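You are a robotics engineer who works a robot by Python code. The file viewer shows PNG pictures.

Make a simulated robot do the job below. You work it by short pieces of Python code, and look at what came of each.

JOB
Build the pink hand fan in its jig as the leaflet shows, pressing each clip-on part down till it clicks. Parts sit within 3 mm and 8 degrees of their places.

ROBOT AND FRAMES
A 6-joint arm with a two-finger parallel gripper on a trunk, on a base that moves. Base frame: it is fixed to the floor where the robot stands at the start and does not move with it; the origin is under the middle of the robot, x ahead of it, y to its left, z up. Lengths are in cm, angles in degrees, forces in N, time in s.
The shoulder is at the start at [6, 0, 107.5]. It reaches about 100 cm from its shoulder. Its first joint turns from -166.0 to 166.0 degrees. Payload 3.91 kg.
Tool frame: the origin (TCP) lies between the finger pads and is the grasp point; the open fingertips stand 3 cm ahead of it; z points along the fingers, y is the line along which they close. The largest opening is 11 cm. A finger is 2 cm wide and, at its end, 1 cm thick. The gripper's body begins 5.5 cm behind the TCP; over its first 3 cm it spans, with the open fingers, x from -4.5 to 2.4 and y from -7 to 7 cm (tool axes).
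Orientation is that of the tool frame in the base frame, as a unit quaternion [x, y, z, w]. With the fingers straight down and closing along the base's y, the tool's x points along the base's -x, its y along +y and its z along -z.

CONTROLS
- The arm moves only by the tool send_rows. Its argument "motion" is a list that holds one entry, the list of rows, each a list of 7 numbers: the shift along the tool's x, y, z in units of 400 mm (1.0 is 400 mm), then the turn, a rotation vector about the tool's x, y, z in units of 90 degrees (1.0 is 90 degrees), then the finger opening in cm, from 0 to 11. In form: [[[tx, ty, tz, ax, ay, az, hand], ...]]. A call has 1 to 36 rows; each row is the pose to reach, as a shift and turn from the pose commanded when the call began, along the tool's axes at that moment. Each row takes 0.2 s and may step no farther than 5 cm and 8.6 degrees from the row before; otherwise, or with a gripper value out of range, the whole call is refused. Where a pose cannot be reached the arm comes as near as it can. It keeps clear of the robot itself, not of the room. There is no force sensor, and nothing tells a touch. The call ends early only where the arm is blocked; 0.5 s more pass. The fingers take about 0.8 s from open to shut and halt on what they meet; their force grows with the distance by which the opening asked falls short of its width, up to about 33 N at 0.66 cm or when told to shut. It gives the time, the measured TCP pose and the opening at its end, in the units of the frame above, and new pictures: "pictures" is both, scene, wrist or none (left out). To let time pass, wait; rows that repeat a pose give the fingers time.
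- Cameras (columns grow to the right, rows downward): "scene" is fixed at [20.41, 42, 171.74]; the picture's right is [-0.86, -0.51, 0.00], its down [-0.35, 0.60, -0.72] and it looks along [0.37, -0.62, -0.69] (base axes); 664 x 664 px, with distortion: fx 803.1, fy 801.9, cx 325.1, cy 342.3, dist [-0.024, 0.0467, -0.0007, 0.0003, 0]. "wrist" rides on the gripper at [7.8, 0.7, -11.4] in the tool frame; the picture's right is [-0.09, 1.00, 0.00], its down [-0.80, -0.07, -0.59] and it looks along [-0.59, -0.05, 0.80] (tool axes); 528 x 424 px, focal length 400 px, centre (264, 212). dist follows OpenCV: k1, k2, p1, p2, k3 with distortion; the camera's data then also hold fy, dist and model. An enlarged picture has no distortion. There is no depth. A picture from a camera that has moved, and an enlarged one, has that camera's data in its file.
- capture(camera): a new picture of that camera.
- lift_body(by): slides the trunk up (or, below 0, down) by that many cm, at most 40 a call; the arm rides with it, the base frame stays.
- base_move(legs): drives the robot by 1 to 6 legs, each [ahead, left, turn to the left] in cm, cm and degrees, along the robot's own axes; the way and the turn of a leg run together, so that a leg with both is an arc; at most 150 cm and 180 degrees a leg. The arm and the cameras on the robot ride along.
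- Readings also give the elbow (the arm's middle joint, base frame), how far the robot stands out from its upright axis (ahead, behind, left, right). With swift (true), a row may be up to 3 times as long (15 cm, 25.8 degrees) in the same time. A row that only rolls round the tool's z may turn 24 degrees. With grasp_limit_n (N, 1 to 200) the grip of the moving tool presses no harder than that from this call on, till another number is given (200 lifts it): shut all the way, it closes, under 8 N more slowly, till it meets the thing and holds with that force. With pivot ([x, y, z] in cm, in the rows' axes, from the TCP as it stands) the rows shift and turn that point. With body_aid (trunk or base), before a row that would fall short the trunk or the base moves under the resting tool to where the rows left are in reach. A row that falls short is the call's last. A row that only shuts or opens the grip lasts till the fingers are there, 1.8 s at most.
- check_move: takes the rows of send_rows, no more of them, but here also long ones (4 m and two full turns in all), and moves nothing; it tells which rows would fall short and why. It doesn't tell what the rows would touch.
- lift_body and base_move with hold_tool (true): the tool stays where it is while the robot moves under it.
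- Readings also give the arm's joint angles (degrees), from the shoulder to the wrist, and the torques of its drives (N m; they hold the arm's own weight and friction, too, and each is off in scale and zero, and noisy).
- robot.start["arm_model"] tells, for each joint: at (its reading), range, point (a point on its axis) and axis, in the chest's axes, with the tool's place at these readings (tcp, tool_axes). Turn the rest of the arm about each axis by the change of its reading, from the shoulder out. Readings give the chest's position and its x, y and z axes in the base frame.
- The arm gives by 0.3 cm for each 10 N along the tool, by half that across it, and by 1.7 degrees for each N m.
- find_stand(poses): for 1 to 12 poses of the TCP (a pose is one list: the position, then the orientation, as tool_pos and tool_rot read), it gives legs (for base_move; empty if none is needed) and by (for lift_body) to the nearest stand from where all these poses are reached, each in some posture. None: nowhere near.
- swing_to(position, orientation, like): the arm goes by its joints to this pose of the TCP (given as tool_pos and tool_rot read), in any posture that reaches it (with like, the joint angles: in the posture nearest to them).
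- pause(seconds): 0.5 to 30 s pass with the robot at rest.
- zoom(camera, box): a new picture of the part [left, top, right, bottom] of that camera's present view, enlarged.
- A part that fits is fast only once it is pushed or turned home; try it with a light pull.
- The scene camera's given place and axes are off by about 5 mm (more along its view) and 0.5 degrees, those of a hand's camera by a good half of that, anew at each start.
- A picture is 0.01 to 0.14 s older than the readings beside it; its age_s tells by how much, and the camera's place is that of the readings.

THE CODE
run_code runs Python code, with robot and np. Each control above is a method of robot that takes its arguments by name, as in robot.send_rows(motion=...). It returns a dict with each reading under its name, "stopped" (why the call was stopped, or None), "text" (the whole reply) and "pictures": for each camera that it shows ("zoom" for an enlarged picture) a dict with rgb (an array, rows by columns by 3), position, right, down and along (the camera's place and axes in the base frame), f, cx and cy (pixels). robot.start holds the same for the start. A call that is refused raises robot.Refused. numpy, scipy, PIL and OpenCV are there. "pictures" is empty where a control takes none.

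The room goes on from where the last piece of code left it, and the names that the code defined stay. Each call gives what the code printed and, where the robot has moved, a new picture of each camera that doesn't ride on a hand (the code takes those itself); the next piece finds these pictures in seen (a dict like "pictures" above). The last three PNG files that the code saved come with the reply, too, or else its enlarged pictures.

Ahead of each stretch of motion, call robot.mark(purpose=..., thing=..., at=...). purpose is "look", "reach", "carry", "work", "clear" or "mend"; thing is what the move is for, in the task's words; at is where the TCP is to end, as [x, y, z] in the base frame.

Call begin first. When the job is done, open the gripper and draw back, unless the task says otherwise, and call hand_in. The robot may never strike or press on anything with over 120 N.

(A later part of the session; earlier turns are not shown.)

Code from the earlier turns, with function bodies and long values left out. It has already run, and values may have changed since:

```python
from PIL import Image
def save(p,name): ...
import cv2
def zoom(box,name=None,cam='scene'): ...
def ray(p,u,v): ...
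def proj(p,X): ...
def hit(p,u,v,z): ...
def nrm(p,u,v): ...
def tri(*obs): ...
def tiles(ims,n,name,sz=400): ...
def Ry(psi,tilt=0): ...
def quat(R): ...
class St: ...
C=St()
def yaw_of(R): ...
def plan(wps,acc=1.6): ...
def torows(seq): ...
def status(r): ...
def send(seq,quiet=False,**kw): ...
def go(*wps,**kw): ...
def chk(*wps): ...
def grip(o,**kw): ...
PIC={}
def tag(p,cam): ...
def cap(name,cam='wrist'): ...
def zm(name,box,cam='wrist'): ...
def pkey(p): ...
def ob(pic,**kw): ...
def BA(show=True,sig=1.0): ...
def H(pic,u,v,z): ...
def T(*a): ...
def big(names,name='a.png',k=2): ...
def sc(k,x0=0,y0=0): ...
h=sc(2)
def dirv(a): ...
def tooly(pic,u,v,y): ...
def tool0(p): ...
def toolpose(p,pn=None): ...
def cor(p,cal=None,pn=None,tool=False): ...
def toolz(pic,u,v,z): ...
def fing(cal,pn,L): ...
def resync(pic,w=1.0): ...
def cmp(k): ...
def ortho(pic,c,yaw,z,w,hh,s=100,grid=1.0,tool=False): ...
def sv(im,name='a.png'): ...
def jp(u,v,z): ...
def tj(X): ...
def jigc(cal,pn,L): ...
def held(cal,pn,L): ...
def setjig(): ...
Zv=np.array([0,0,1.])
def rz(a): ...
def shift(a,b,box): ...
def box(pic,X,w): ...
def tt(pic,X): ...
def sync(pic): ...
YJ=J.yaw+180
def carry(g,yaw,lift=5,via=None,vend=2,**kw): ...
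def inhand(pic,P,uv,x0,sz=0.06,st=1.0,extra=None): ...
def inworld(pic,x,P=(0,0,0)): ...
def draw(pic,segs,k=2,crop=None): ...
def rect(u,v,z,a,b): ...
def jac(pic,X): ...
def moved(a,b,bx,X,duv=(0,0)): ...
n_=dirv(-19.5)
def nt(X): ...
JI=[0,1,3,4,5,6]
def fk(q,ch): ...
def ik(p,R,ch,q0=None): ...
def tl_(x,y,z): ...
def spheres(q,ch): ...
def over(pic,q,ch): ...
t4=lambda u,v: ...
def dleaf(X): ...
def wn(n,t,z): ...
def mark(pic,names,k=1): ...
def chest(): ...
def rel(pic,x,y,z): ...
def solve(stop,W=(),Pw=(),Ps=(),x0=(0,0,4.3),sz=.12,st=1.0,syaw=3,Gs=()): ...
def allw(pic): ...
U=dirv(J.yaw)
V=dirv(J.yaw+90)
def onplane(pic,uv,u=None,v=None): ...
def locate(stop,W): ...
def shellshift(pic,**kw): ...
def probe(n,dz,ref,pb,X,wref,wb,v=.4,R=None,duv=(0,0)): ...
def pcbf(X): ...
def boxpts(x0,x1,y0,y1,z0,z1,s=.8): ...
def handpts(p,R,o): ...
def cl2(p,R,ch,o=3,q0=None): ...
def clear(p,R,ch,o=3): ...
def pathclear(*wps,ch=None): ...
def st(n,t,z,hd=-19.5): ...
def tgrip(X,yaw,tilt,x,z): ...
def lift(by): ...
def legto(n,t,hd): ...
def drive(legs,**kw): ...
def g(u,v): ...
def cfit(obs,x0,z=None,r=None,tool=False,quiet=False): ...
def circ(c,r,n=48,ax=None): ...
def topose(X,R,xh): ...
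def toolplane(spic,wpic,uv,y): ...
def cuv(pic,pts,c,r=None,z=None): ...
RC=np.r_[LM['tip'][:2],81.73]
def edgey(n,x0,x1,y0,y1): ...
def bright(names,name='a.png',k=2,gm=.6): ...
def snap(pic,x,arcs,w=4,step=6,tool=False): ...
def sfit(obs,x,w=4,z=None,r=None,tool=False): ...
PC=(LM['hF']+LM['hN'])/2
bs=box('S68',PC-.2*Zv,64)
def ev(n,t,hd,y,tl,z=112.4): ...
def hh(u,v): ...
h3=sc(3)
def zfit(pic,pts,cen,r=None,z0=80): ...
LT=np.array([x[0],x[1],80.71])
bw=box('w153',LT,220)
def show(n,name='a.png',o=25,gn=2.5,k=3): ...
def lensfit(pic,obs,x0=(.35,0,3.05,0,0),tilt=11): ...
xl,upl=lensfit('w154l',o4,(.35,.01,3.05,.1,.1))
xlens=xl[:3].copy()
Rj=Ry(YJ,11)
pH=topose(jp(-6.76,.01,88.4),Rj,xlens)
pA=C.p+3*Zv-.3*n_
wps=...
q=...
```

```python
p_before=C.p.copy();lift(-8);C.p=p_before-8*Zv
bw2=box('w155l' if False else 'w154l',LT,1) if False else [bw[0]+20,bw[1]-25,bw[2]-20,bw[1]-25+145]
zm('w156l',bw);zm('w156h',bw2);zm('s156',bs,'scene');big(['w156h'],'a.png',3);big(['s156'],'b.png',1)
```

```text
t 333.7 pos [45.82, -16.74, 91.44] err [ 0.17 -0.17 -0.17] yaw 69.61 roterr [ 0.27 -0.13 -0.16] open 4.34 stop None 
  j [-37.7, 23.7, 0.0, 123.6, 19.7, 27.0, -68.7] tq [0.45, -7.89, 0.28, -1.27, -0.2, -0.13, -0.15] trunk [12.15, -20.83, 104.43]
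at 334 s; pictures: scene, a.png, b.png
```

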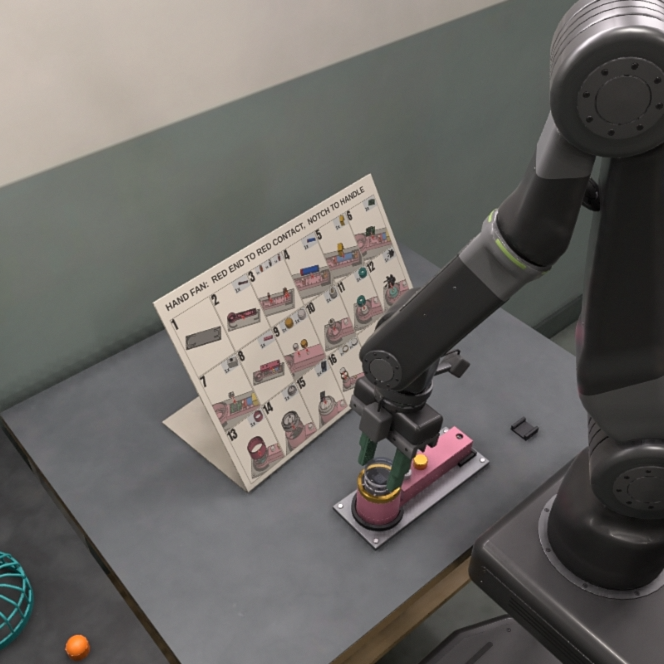

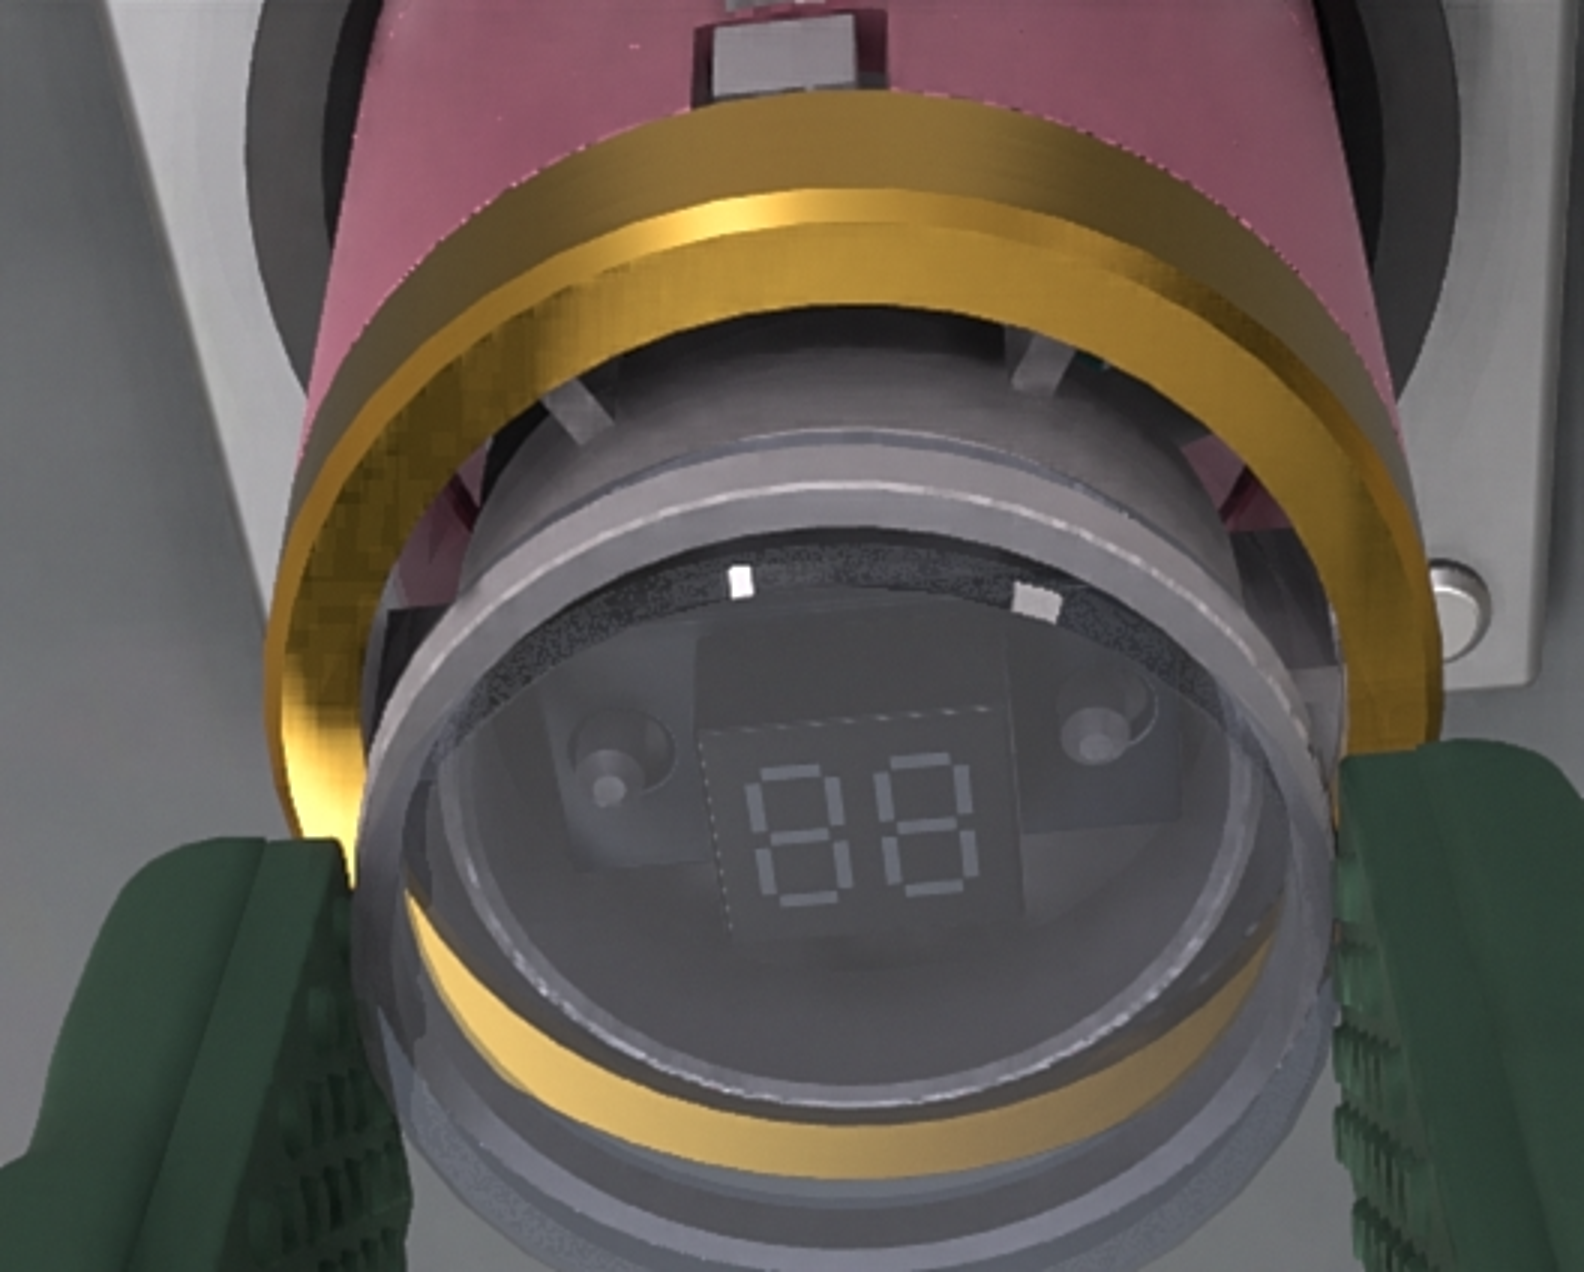

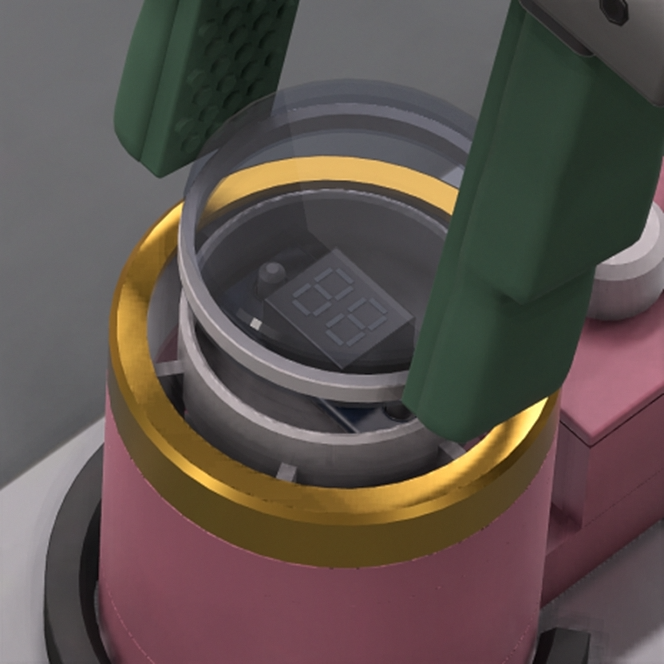

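```python
print(np.round(toolpose('w156h')[0]+toolpose('w156h')[1]@xlens,3))
ringw=sfit([('w156h',[(15,165)])],cfit([('w156h',[h3(850,1108),h3(440,800),h3(1258,790),h3(530,985),h3(1180,960)])],[45.8,-16.2,87.24,2.0],z=87.24,r=1.993),2,z=87.24)
gold=sfit([('w156h',[(225,315)])],np.r_[ringw[:2],86.87,2.4],4,z=86.87)
zl=(toolpose('w156h')[0]+toolpose('w156h')[1]@xlens)[2]
lw=cfit([('w156h',[h3(850,525),h3(402,850),h3(1290,850),h3(850,1247),h3(560,615),h3(1130,605)])],[45.8,-16.2,zl,2.045],z=zl)
lw2=cfit([('w156h',[h3(850,478),h3(355,880),h3(1335,860),h3(500,588),h3(1180,585)])],[45.8,-16.2,zl,2.245],z=zl)
rs=cfit([('s156',[(340,447),(260,426),(205,381),(420,433),(335,189),(250,206),(420,203)])],[45.8,-16.2,87.24,2.0],z=87.24)
for z in (zl-.1,zl,zl+.1):
    ls=cfit([('s156',[(340,378),(260,360),(200,313),(178,250),(400,371),(330,103),(400,111),(260,120)])],[45.8,-16.2,z,2.245],z=z)
```

```text
[ 45.86  -16.388  88.294]
circle [ 45.885 -16.329  87.24    1.993] [-6.7   0.14 87.24] res [0.01, -0.04, -0.01, -0.0, -0.03]
circle [ 45.873 -16.299  87.24    1.98 ] [-6.73  0.12 87.24] n 26 mad 0.001
circle [ 45.873 -16.246  86.87    2.402] [-6.77  0.1  86.87] n 16 mad 0.002
circle [ 45.857 -16.376  88.294   2.053] [-6.65  0.13 88.29] res [0.01, -0.0, -0.02, 0.01, -0.01, 0.01]
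circle [ 45.846 -16.432  88.294   2.236] [-6.59  0.14 88.29] res [-0.0, -0.0, 0.0, 0.01, -0.0]
circle [ 45.756 -16.286  87.24    2.032] [-6.7   0.   87.24] res [-0.0, 0.0, 0.01, -0.01, -0.05, 0.0, 0.04]
circle [ 45.967 -16.701  88.194   2.156] [-6.38  0.34 88.19] res [-0.0, 0.04, 0.04, -0.04, -0.04, 0.0, 0.02, -0.02]
circle [ 45.936 -16.631  88.294   2.153] [-6.43  0.29 88.29] res [-0.0, 0.04, 0.04, -0.04, -0.04, 0.0, 0.02, -0.02]
circle [ 45.905 -16.561  88.394   2.151] [-6.49  0.24 88.39] res [-0.0, 0.04, 0.04, -0.04, -0.04, 0.0, 0.02, -0.02]
at 334 s; pictures: none, as the robot has not moved
```

```python
def ovl(pic,circles,name='a.png',k=2,o=20,gn=1.6):
    im=np.clip((PIC[pic]['rgb'].astype(float)-o)*gn,0,255).astype(np.uint8);im=cv2.resize(im,None,fx=k,fy=k,interpolation=cv2.INTER_CUBIC)
    for x,col in circles:
        for u,v in proj(cor(pic),circ(np.array(x[:3]),x[3],60)): cv2.circle(im,(int(round((u+.5)*k-.5)),int(round((v+.5)*k-.5))),1,col,-1)
    Image.fromarray(im).save(name)
rs=sfit([('s156',[(60,170),(235,300)])],np.r_[rs[:3],1.99],4,z=87.24)
d=np.r_[rs[:2]-ringw[:2],0]
Lc=np.r_[lw2[:2]*.5+lw[:2]*.5,zl]+d
ovl('s156',[(rs,(255,0,0)),(np.r_[Lc,2.245],(0,255,0)),(np.r_[Lc-.3*Zv,2.245],(0,255,255)),(np.r_[Lc+.53*Zv,2.2],(255,255,0))])
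```

```text
circle [ 45.811 -16.259  87.24    1.991] [-6.740e+00  5.000e-02  8.724e+01] n 30 mad 0.001
at 334 s; pictures: a.png
```

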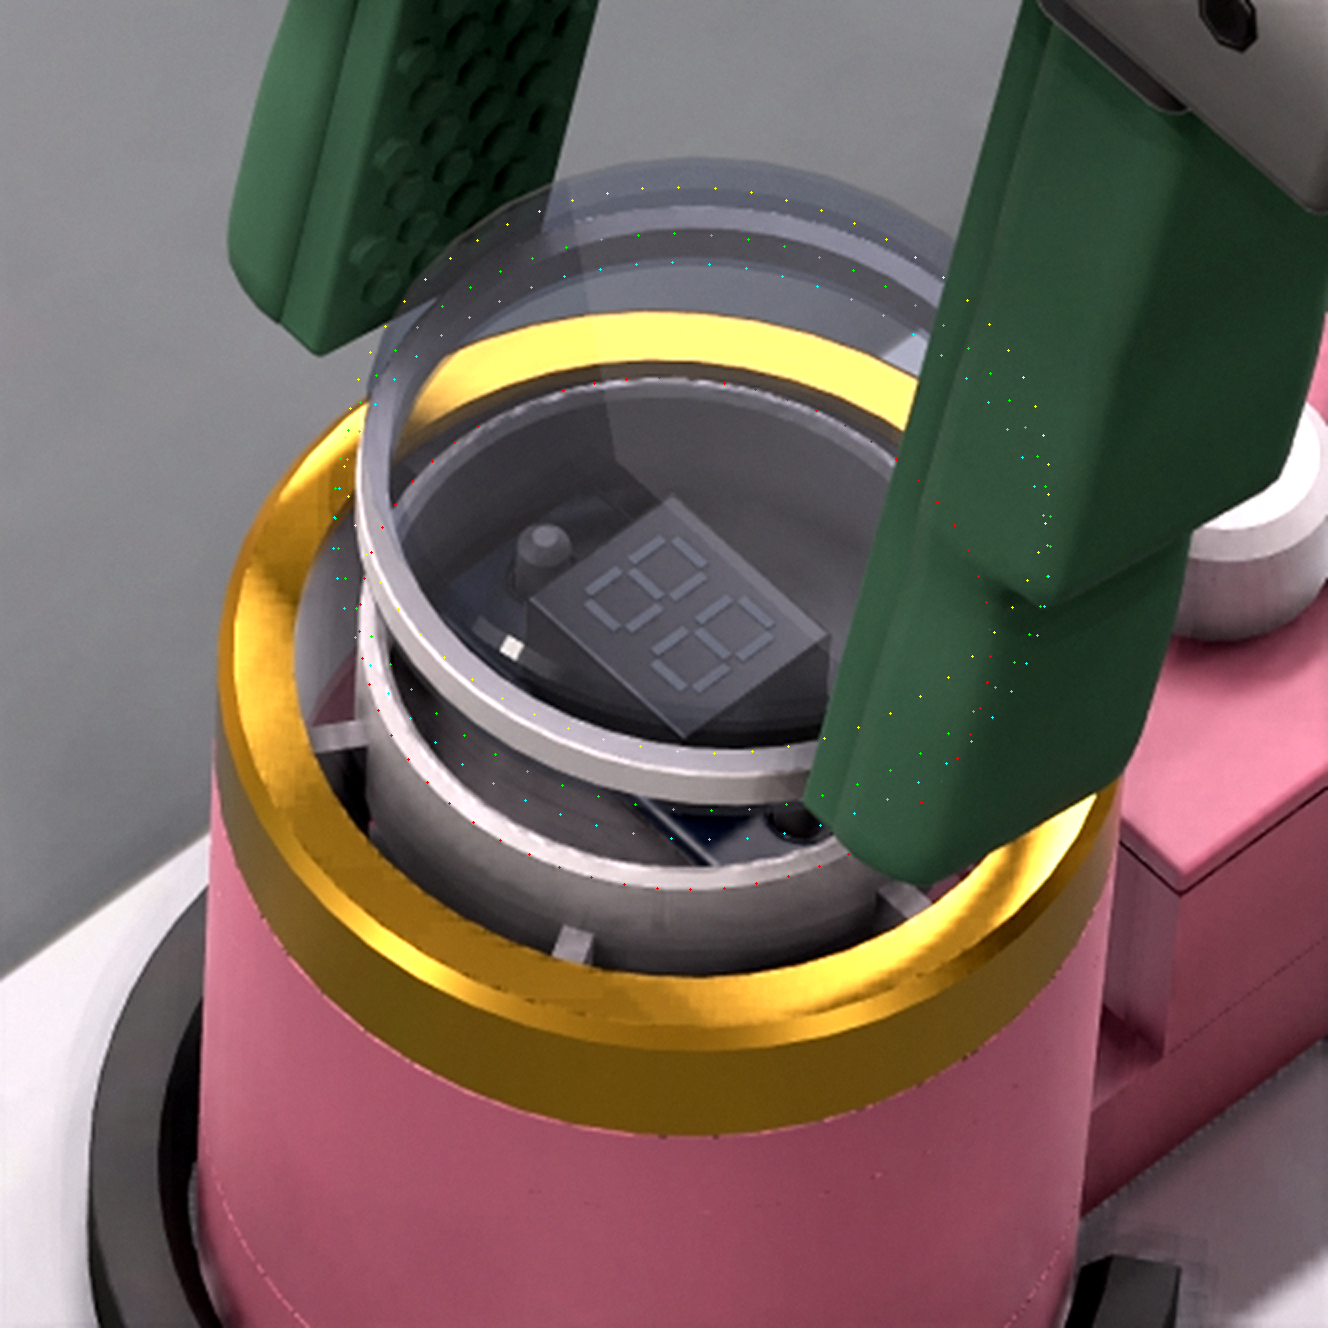

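```python
sl_=[h(700,770),h(560,741),h(450,677),h(385,595),h(357,490),h(790,769),h(680,204),h(580,213),h(800,217),h(900,251)]
sli=[h(700,743),h(580,724),h(470,660),h(410,585),h(388,490),h(680,228),h(800,240),h(900,277)]
for z in (zl,zl+.1,zl+.2,zl+.3):
    a=cfit([('s156',sl_)],[45.8,-16.2,z,2.245],z=z,quiet=True);a2=cfit([('s156',sli)],[45.8,-16.2,z,2.045],z=z,quiet=True)
    b=cfit([('w156h',[h3(850,525),h3(402,850),h3(1290,850),h3(850,1247),h3(560,615),h3(1130,605)])],[45.8,-16.2,z,2.045],z=z,quiet=True)
    print('%.2f'%z,'scene',np.round(tj(a[:3])-tj(rs[:3]),2),np.round(tj(a2[:3])-tj(rs[:3]),2),'r %.3f %.3f'%(a[3],a2[3]),'wrist',np.round(tj(b[:3])-tj(ringw[:3]),2),'r %.3f'%b[3])
show('w156l',k=3,o=10,gn=1.8)
```

```text
88.29 scene [0.36 0.14 1.05] [0.37 0.13 1.05] r 2.232 2.049 wrist [0.08 0.01 1.05] r 2.053
88.39 scene [0.31 0.09 1.15] [0.31 0.08 1.15] r 2.230 2.046 wrist [0.16 0.   1.15] r 2.037
88.49 scene [0.25 0.04 1.25] [0.26 0.02 1.25] r 2.227 2.044 wrist [0.24 0.   1.25] r 2.021
88.59 scene [ 0.2  -0.02  1.35] [ 0.2  -0.03  1.35] r 2.224 2.042 wrist [ 0.32 -0.01  1.35] r 2.005
at 334 s; pictures: a.png
```

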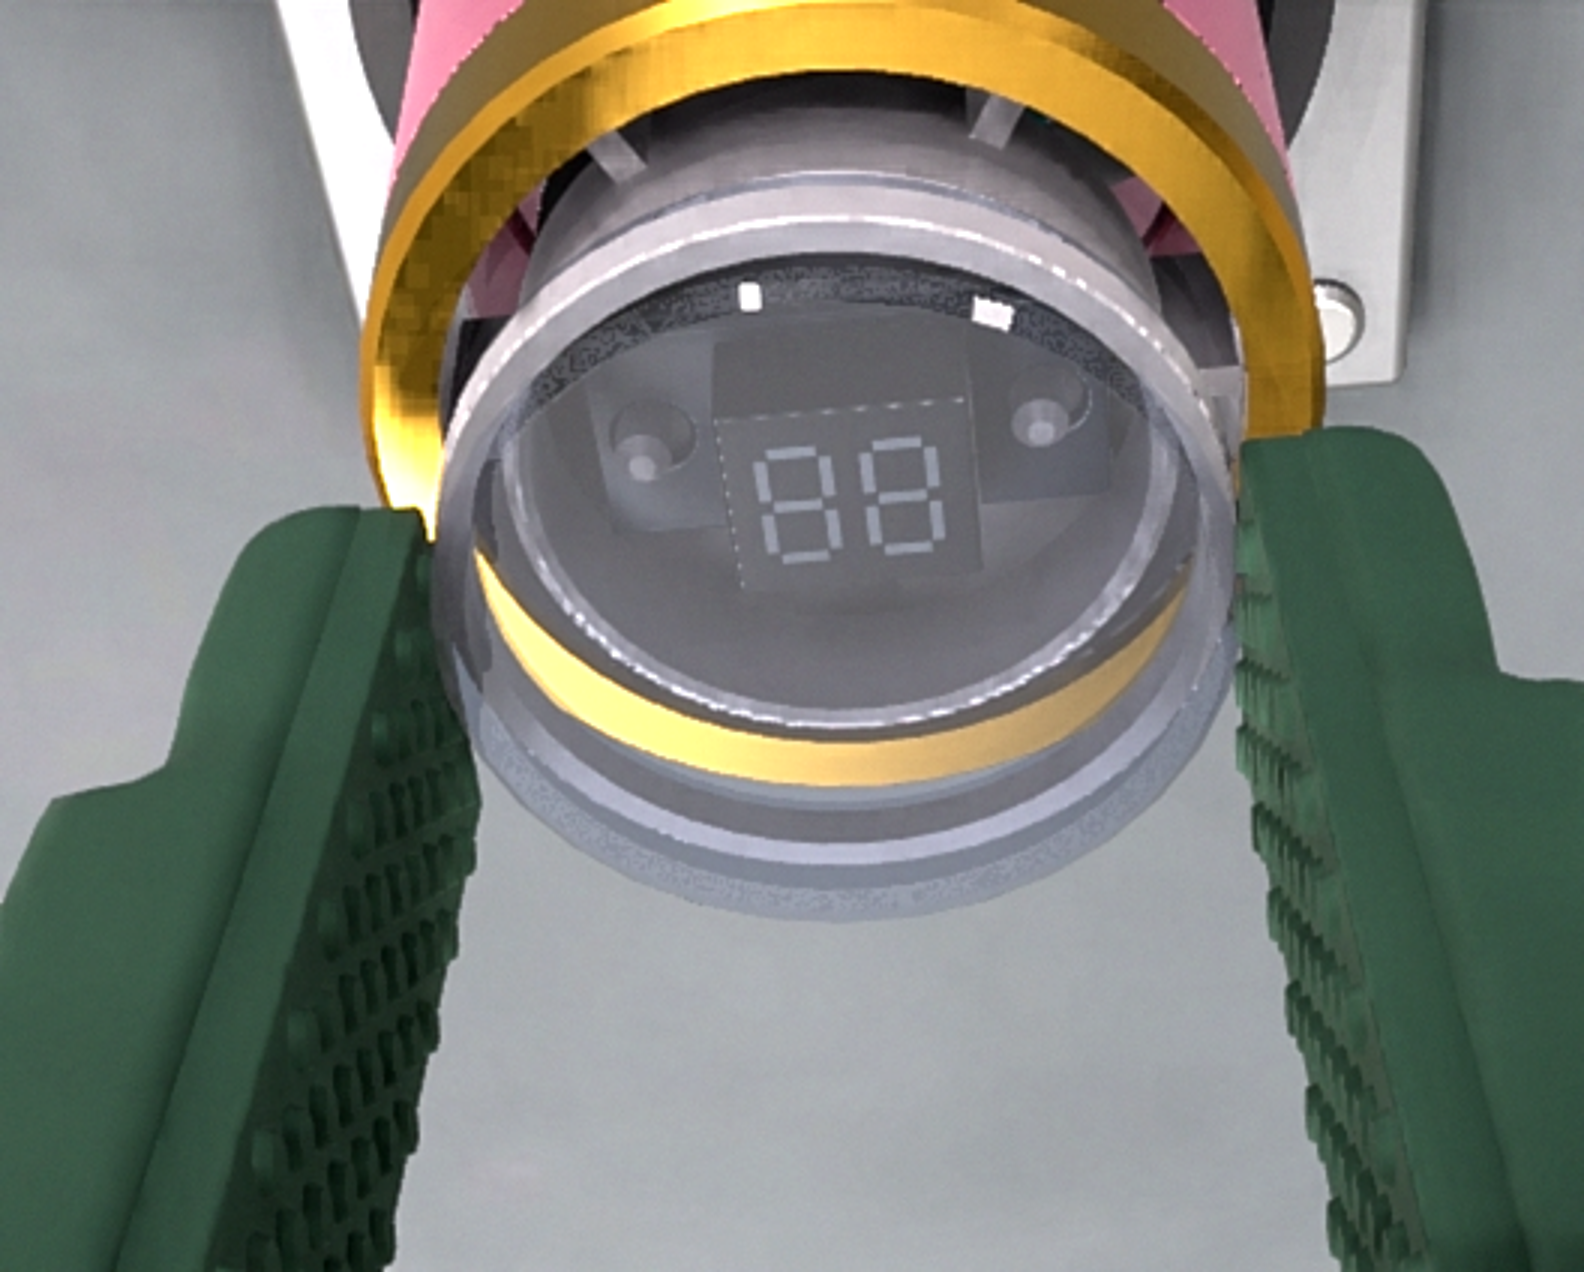

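```python
go(dict(p=C.p-.25*U-.01*V-.8*Zv,v=.6))
zm('w157l',bw);zm('w157h',bw2);zm('s157',bs,'scene')
def lensoff(n,rw0,dz0,du0=0):
    rs_=sfit([('s'+n,[(235,300)])],rs,3,z=87.24,r=1.991)
    return rs_
print(shift('s156','s157',(130,420,330,560)),shift('w156h','w157h',(200,20,380,100)))
ovl('s157',[(rs,(255,0,0))]);show('w157l','b.png',k=2,o=10,gn=1.8)
```

```text
t 334.4 pos [45.86, -16.5, 90.69] err [ 0.14 -0.17 -0.07] yaw 69.63 roterr [ 0.3   0.03 -0.15] open 4.34 stop None 
  j [-38.1, 25.3, 0.0, 123.6, 20.8, 25.5, -69.5] tq [0.42, -8.29, 0.82, -1.68, -0.25, -0.16, -0.03] trunk [12.16, -20.82, 104.43]
[ 0.03 -0.13  0.9 ] [-6.53 12.76  0.79]
at 334 s; pictures: scene, a.png, b.png
```

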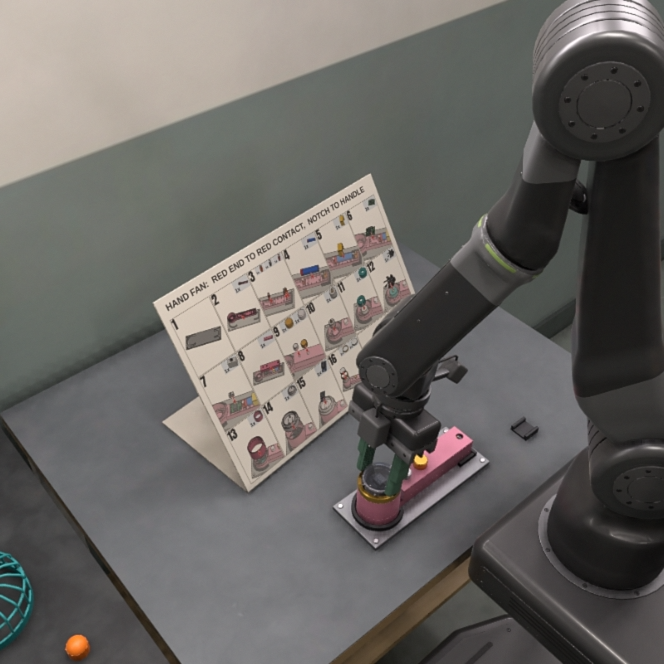

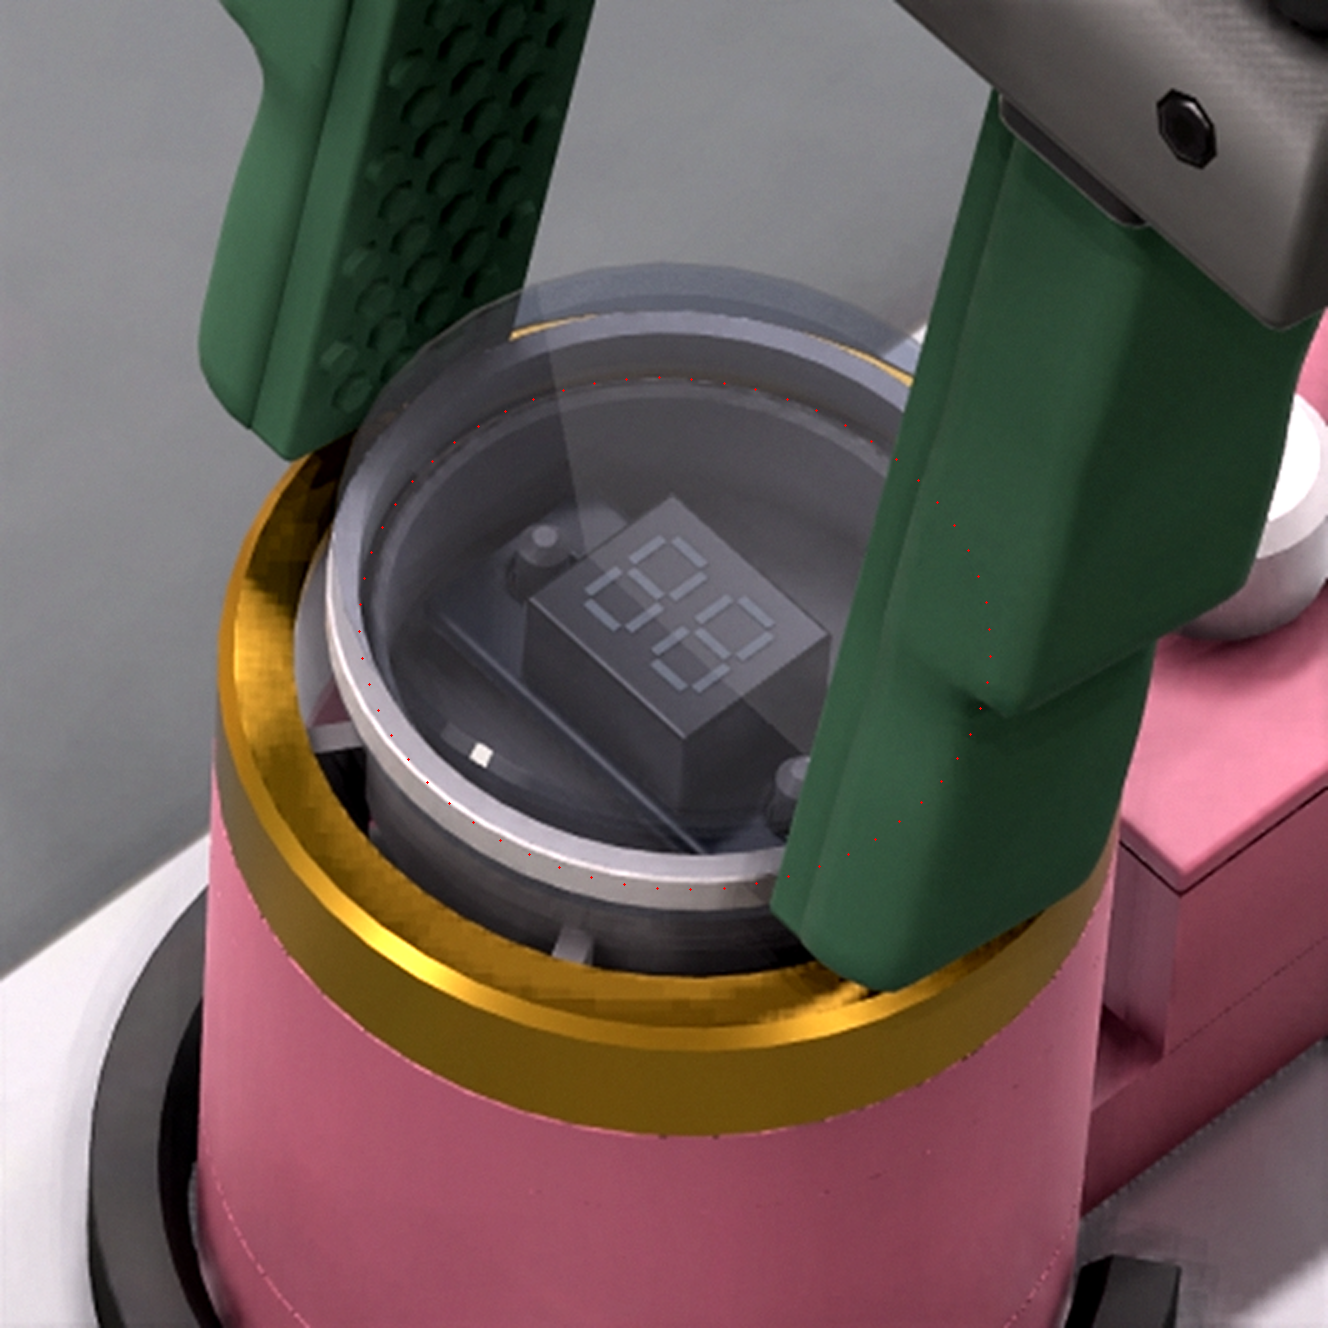

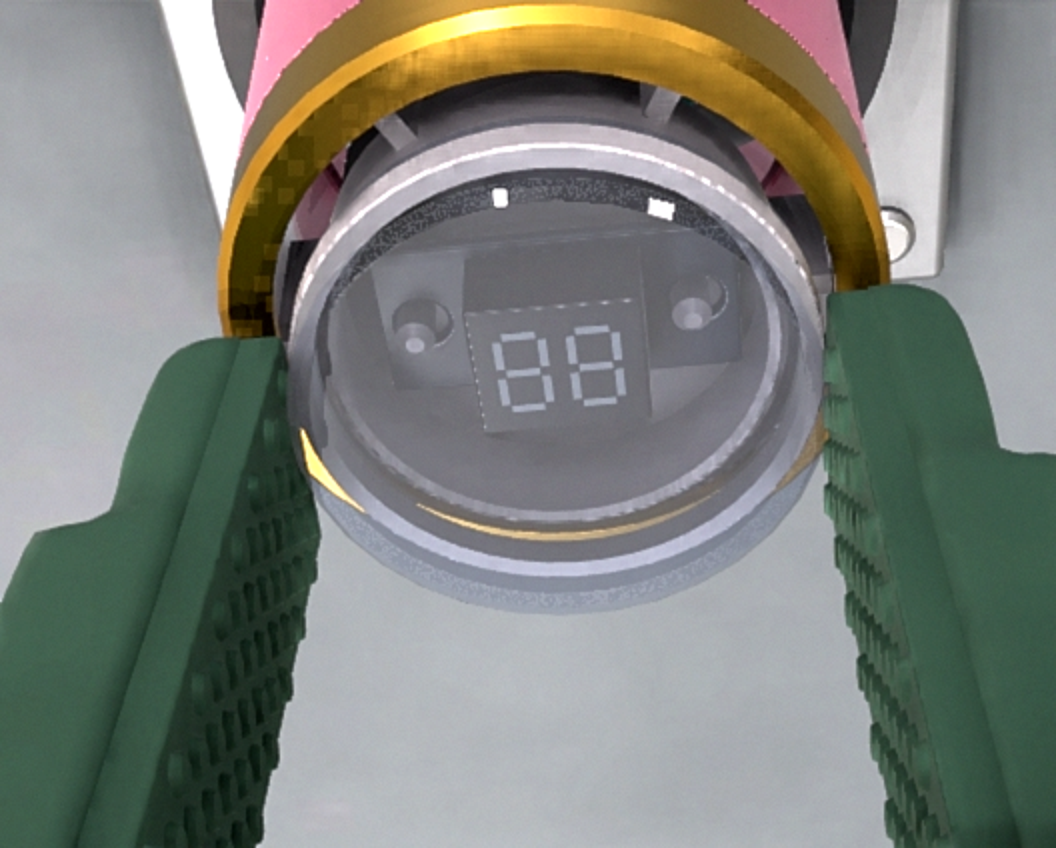

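```python
rw=sfit([('w157l',[(20,160)])],cfit([('w157l',[h(555,524),h(325,350),h(783,340),h(400,480),h(720,466)])],[45.8,-16.2,87.24,2.0],z=87.24,r=1.985),2,z=87.24,r=1.985)
gw=sfit([('w157l',[(225,315)])],np.r_[rw[:2],86.87,2.4],4,z=86.87,r=2.4)
c156=cor('w156h',tool=True);c157=cor('w157h',tool=True)
lin=[h3(850,525),h3(402,850),h3(1290,850),h3(850,1247),h3(560,615),h3(1130,605)]
sli2=[h(690,855),h(570,838),h(450,775),h(385,700),h(358,600),h(660,332),h(780,345),h(880,388)]
a0=cfit([('s157',sli2)],[45.8,-16.2,87.75,2.045],z=87.75,quiet=True)
for z in (87.6,87.7,87.8,87.9):
    a2=sfit([('s157',[(80,170),(255,300)])],cfit([('s157',sli2)],[45.8,-16.2,z,2.045],z=z,quiet=True),1.5,z=z) if False else cfit([('s157',sli2)],[45.8,-16.2,z,2.045],z=z,quiet=True)
    b=cfit([('w157h',lin)],[45.8,-16.2,z,2.045],z=z,quiet=True)
    print('%.2f'%z,'scene',np.round(tj(a2[:3])-tj(rs[:3]),2),'r %.3f'%a2[3],'wrist',np.round(tj(b[:3])-tj(rw[:3]),2),'r %.3f'%b[3])
print(shift('w156l','w157l',(200,60,360,90)))
```

```text
circle [ 45.894 -16.326  87.24    1.984] [-6.71  0.15 87.24] res [-0.0, -0.08, -0.04, 0.0, -0.0]
circle [ 45.877 -16.353  87.24    1.985] [-6.68  0.14 87.24] n 21 mad 0.008
circle [ 45.991 -16.421  86.87    2.4  ] [-6.65  0.27 86.87] n 10 mad 0.007
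87.60 scene [0.05 0.01 0.36] r 2.060 wrist [-0.11 -0.04  0.36] r 2.027
87.70 scene [-0.01 -0.05  0.46] r 2.057 wrist [-0.03 -0.05  0.46] r 2.011
87.80 scene [-0.06 -0.1   0.56] r 2.055 wrist [ 0.05 -0.06  0.56] r 1.995
87.90 scene [-0.12 -0.15  0.66] r 2.052 wrist [ 0.12 -0.06  0.66] r 1.979
[0.2  0.27 0.91]
at 334 s; pictures: none, as the robot has not moved
```

```python
p0=C.p+.02*U+.045*V
XL=jp(-6.75,0,87.7)
pbl=(190,380,330,440)   # lens skirt, front left, in the scene picture
pbf=(60,170,150,230)
def pr(n,dz,v=.4):
    r=go(dict(p=p0+dz*Zv,v=v),quiet=True);zm('s'+n,bs,'scene');zm('w'+n,bw)
    print('cmd %.2f'%dz,'lens',moved('s157','s'+n,(215,360,330,425),XL,(.02,.045)),'| finger',moved('s157','s'+n,(95,140,150,215),XL,(.02,.045)),'| duct',moved('s157','s'+n,(110,480,330,575),XL),'| in hand',shift('w157l','w'+n,(190,62,370,115)),'z',r['tool_pos'][2],'tq',r['joint torques'][1],r['joint torques'][3],r['stopped'])
pr('158',-.55)
big(['s158','w158'],'a.png',1)
```

```text
cmd -0.55 lens dz -0.39 side -0.01 q 0.87 | finger dz -0.39 side -0.01 q 0.99 | duct dz 0.00 side -0.00 q 0.96 | in hand [0.04 0.16 0.78] z 90.28 tq -8.04 -2.26 None
at 335 s; pictures: scene, a.png
```

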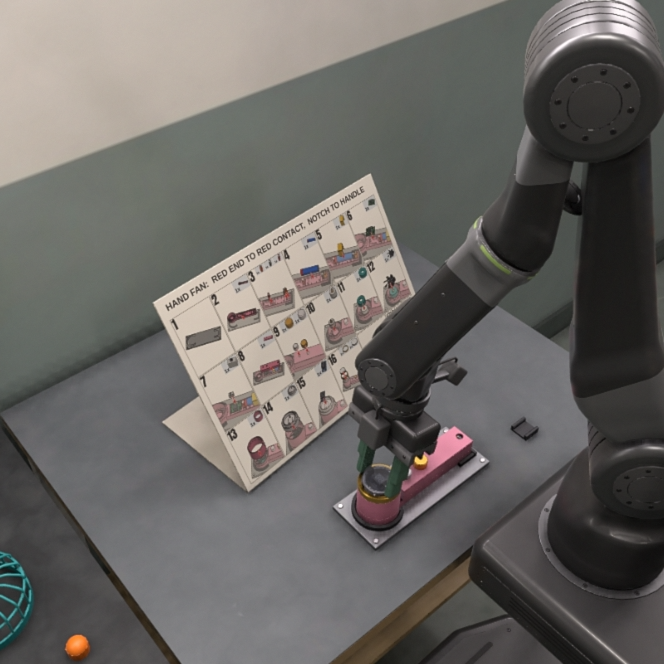

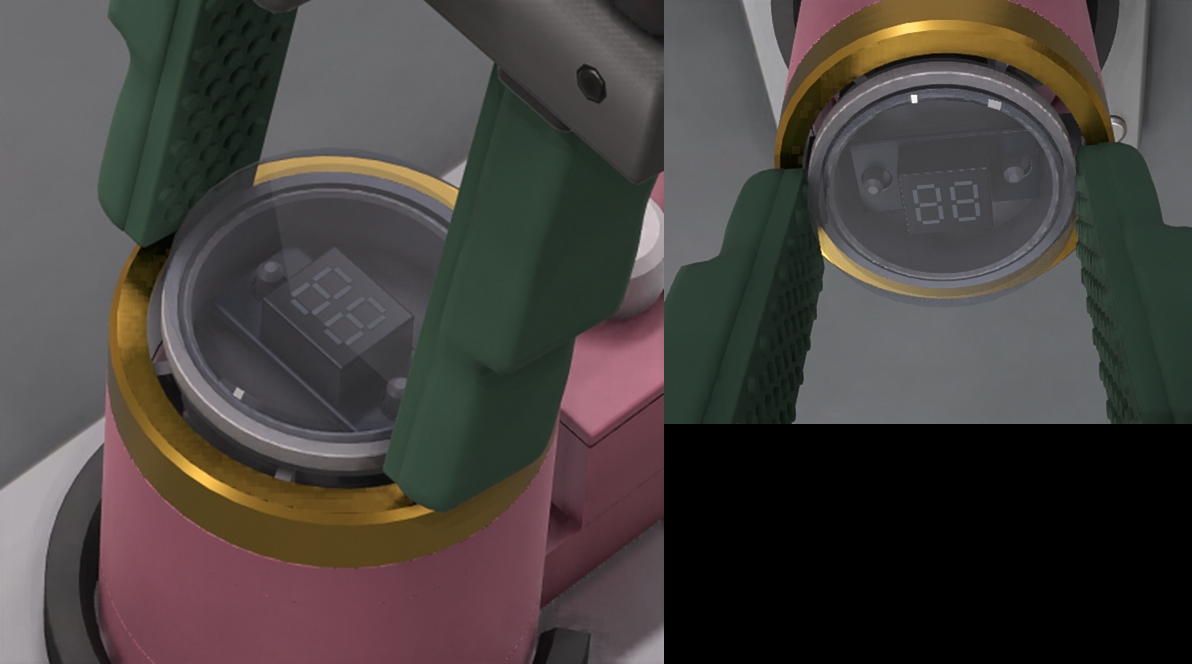

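```python
robot.mark(purpose='work',thing='clear lens',at=[float(x) for x in p0-.55*Zv])
pr('159',-1.25)
big(['s159','w159'],'a.png',1)
```

```text
cmd -1.25 lens dz -0.54 side -0.01 q 0.81 | finger dz -0.52 side -0.01 q 0.99 | duct dz 0.00 side -0.01 q 0.98 | in hand [-0.15  1.3   0.67] z 90.19 tq -3.63 1.04 None
at 336 s; pictures: scene, a.png
```

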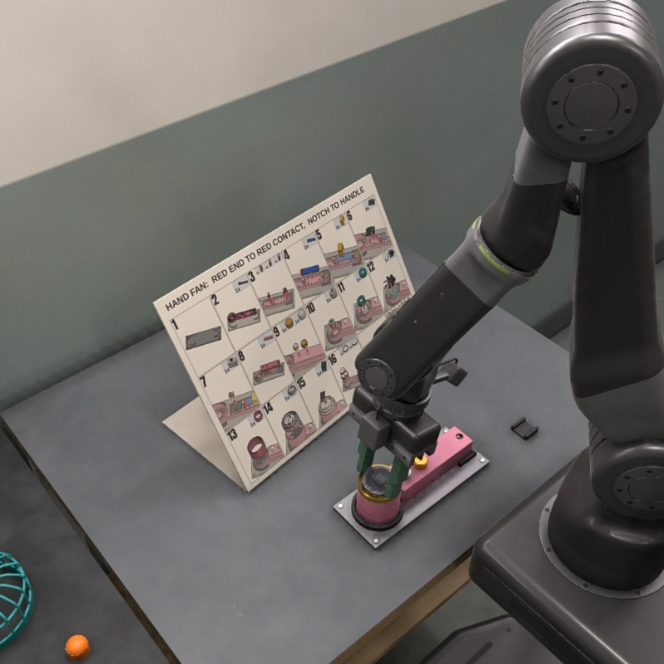

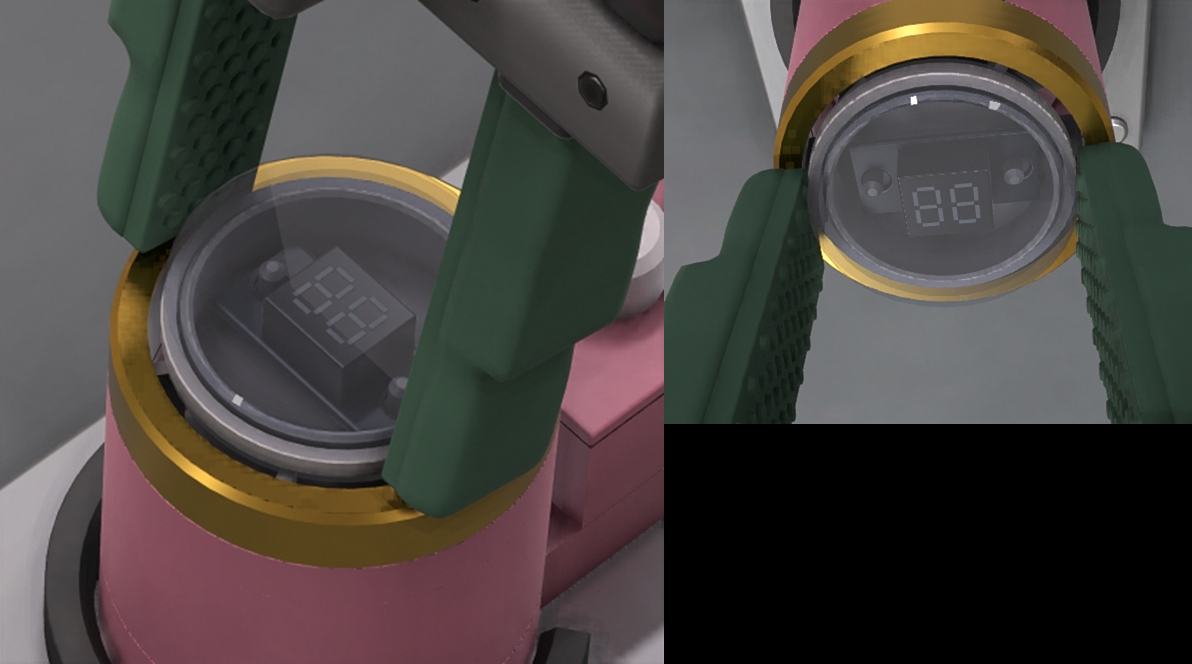

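```python
pr('160',-.15)
print('gold',moved('s159','s160',(110,480,330,575),XL),'lens',moved('s159','s160',(160,330,330,470),XL),'disp',moved('s159','s160',(280,255,395,355),XL),'jig',moved('s159','s160',(35,480,95,640),XL))
big(['s160','w160'],'a.png',1)
```

```text
cmd -0.15 lens dz -0.19 side 0.02 q 0.82 | finger dz -0.20 side 0.02 q 0.99 | duct dz 0.33 side 0.00 q 0.96 | in hand [0.35 0.73 0.72] z 90.41 tq -8.25 -2.53 None
gold dz 0.33 side 0.01 q 0.97 lens dz 0.34 side 0.03 q 0.99 disp dz 0.33 side 0.02 q 0.95 jig dz -0.00 side 0.00 q 1.00
at 337 s; pictures: scene, a.png
```

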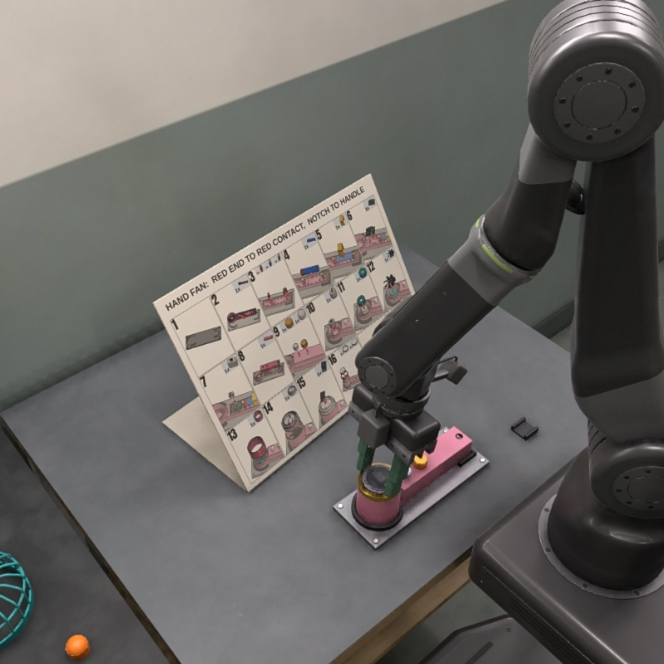

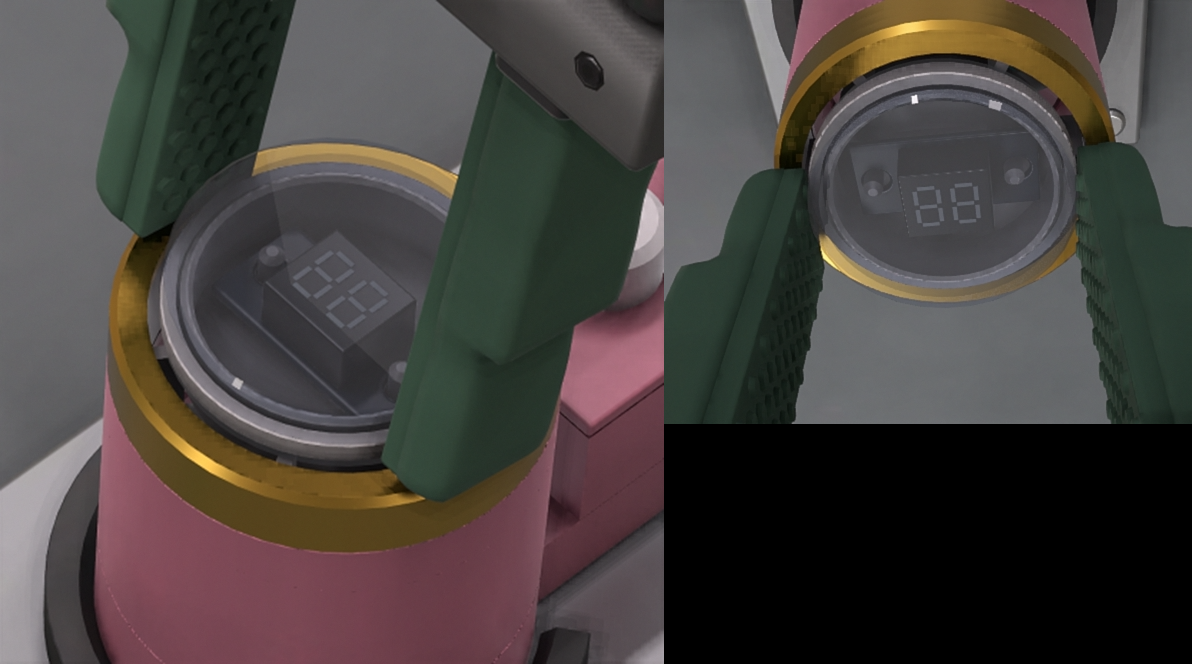

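```python
pr('161',-.63)
pe=wn(46,-17,104)
robot.mark(purpose='clear',thing='clear lens',at=[float(x) for x in pe])
grip(5.8)
wps=[dict(p=C.p+5*Zv,v=2.5,r=3),dict(p=pe,R=Ry(YJ-10,4),o=7)]
pathclear(*wps);chk(*wps)
zm('s162',bs,'scene');print('duct',moved('s157','s162',(110,480,330,575),XL),'lens',moved('s159','s162',(160,330,330,470),XL))
```

```text
cmd -0.63 lens dz -0.54 side -0.01 q 0.83 | finger dz -0.54 side -0.01 q 0.99 | duct dz -0.02 side -0.00 q 0.98 | in hand [0.28 0.95 0.66] z 90.19 tq -8.68 -1.48 None
t 338.3 pos [45.78, -16.53, 90.1] err [ 0.02 -0.17 -0.03] yaw 69.71 roterr [ 0.2  -0.05 -0.06] open 5.87 stop None 
  j [-38.1, 26.7, 0.0, 123.6, 21.6, 24.4, -70.6] tq [1.38, -7.46, -0.18, -1.65, -0.26, -0.1, -0.04] trunk [11.93, -20.77, 104.44]
rows 9 ikerr 0.00 arm 21.1@0 hand 13.6@0 wall 44.2 qmin [-39.  -4. 123.   4.  26. -71.] qmax [-10.  25. 125.  20.  59. -62.]
every row is in reach
duct dz -0.08 side -0.03 q 0.94 lens dz -0.12 side -0.02 q 0.98
at 339 s; pictures: scene, 860_zoom.png, 861_zoom.png, 864_zoom.png
```

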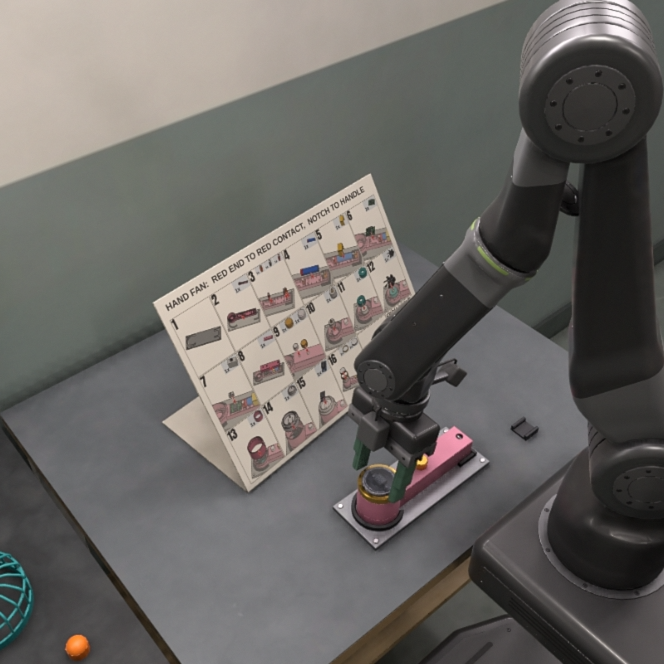

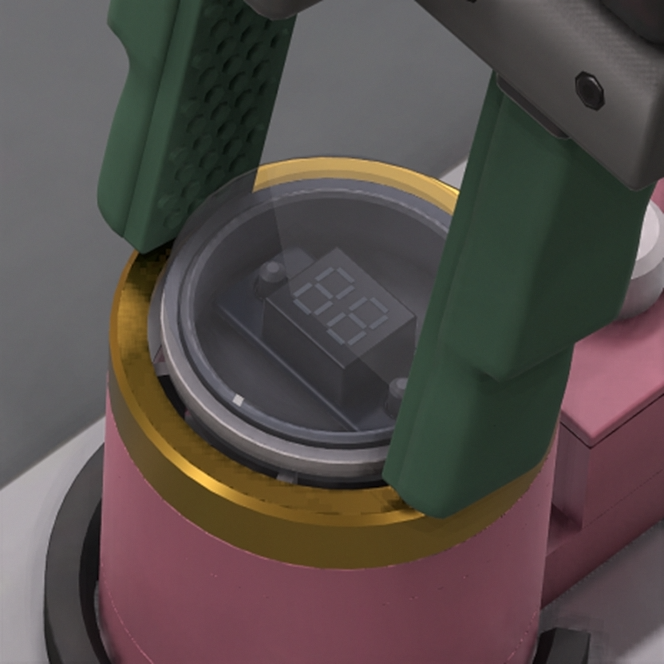

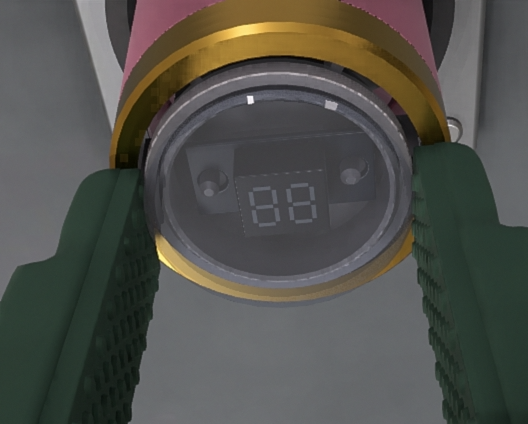

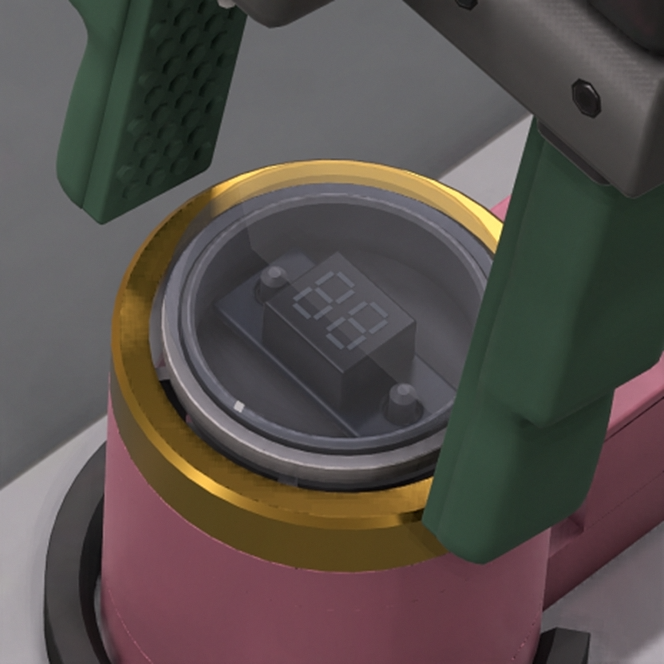

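```python
go(*wps)
cap('s163','scene');cap('w163')
zm('s163f',[325,400,505,560],'scene');zm('s163h',bs,'scene')
big(['s163f','s163h'],'a.png',1);big(['w163'],'b.png',2)
print([k for k in PIC if PIC[k]['cam']=='scene'][:12])
```

```text
t 341.0 pos [37.61, -31.6, 103.84] err [-0.08 -0.22 -0.16] yaw 59.89 roterr [ 0.12 -0.3   0.12] open 6.98 stop None 
  j [-9.8, -3.8, 0.0, 123.7, 4.5, 58.5, -72.1] tq [-0.39, -1.5, 0.33, -5.13, -0.69, -0.1, 0.06] trunk [11.92, -20.73, 104.37]
['s1r', 's1u', 's1g', 'z_red', 'z_black', 'z_orange', 'z_batt', 'z_strap', 'z_pcb', 'z_switch', 'z_knob', 'z_button']
at 341 s; pictures: scene, a.png, b.png
```

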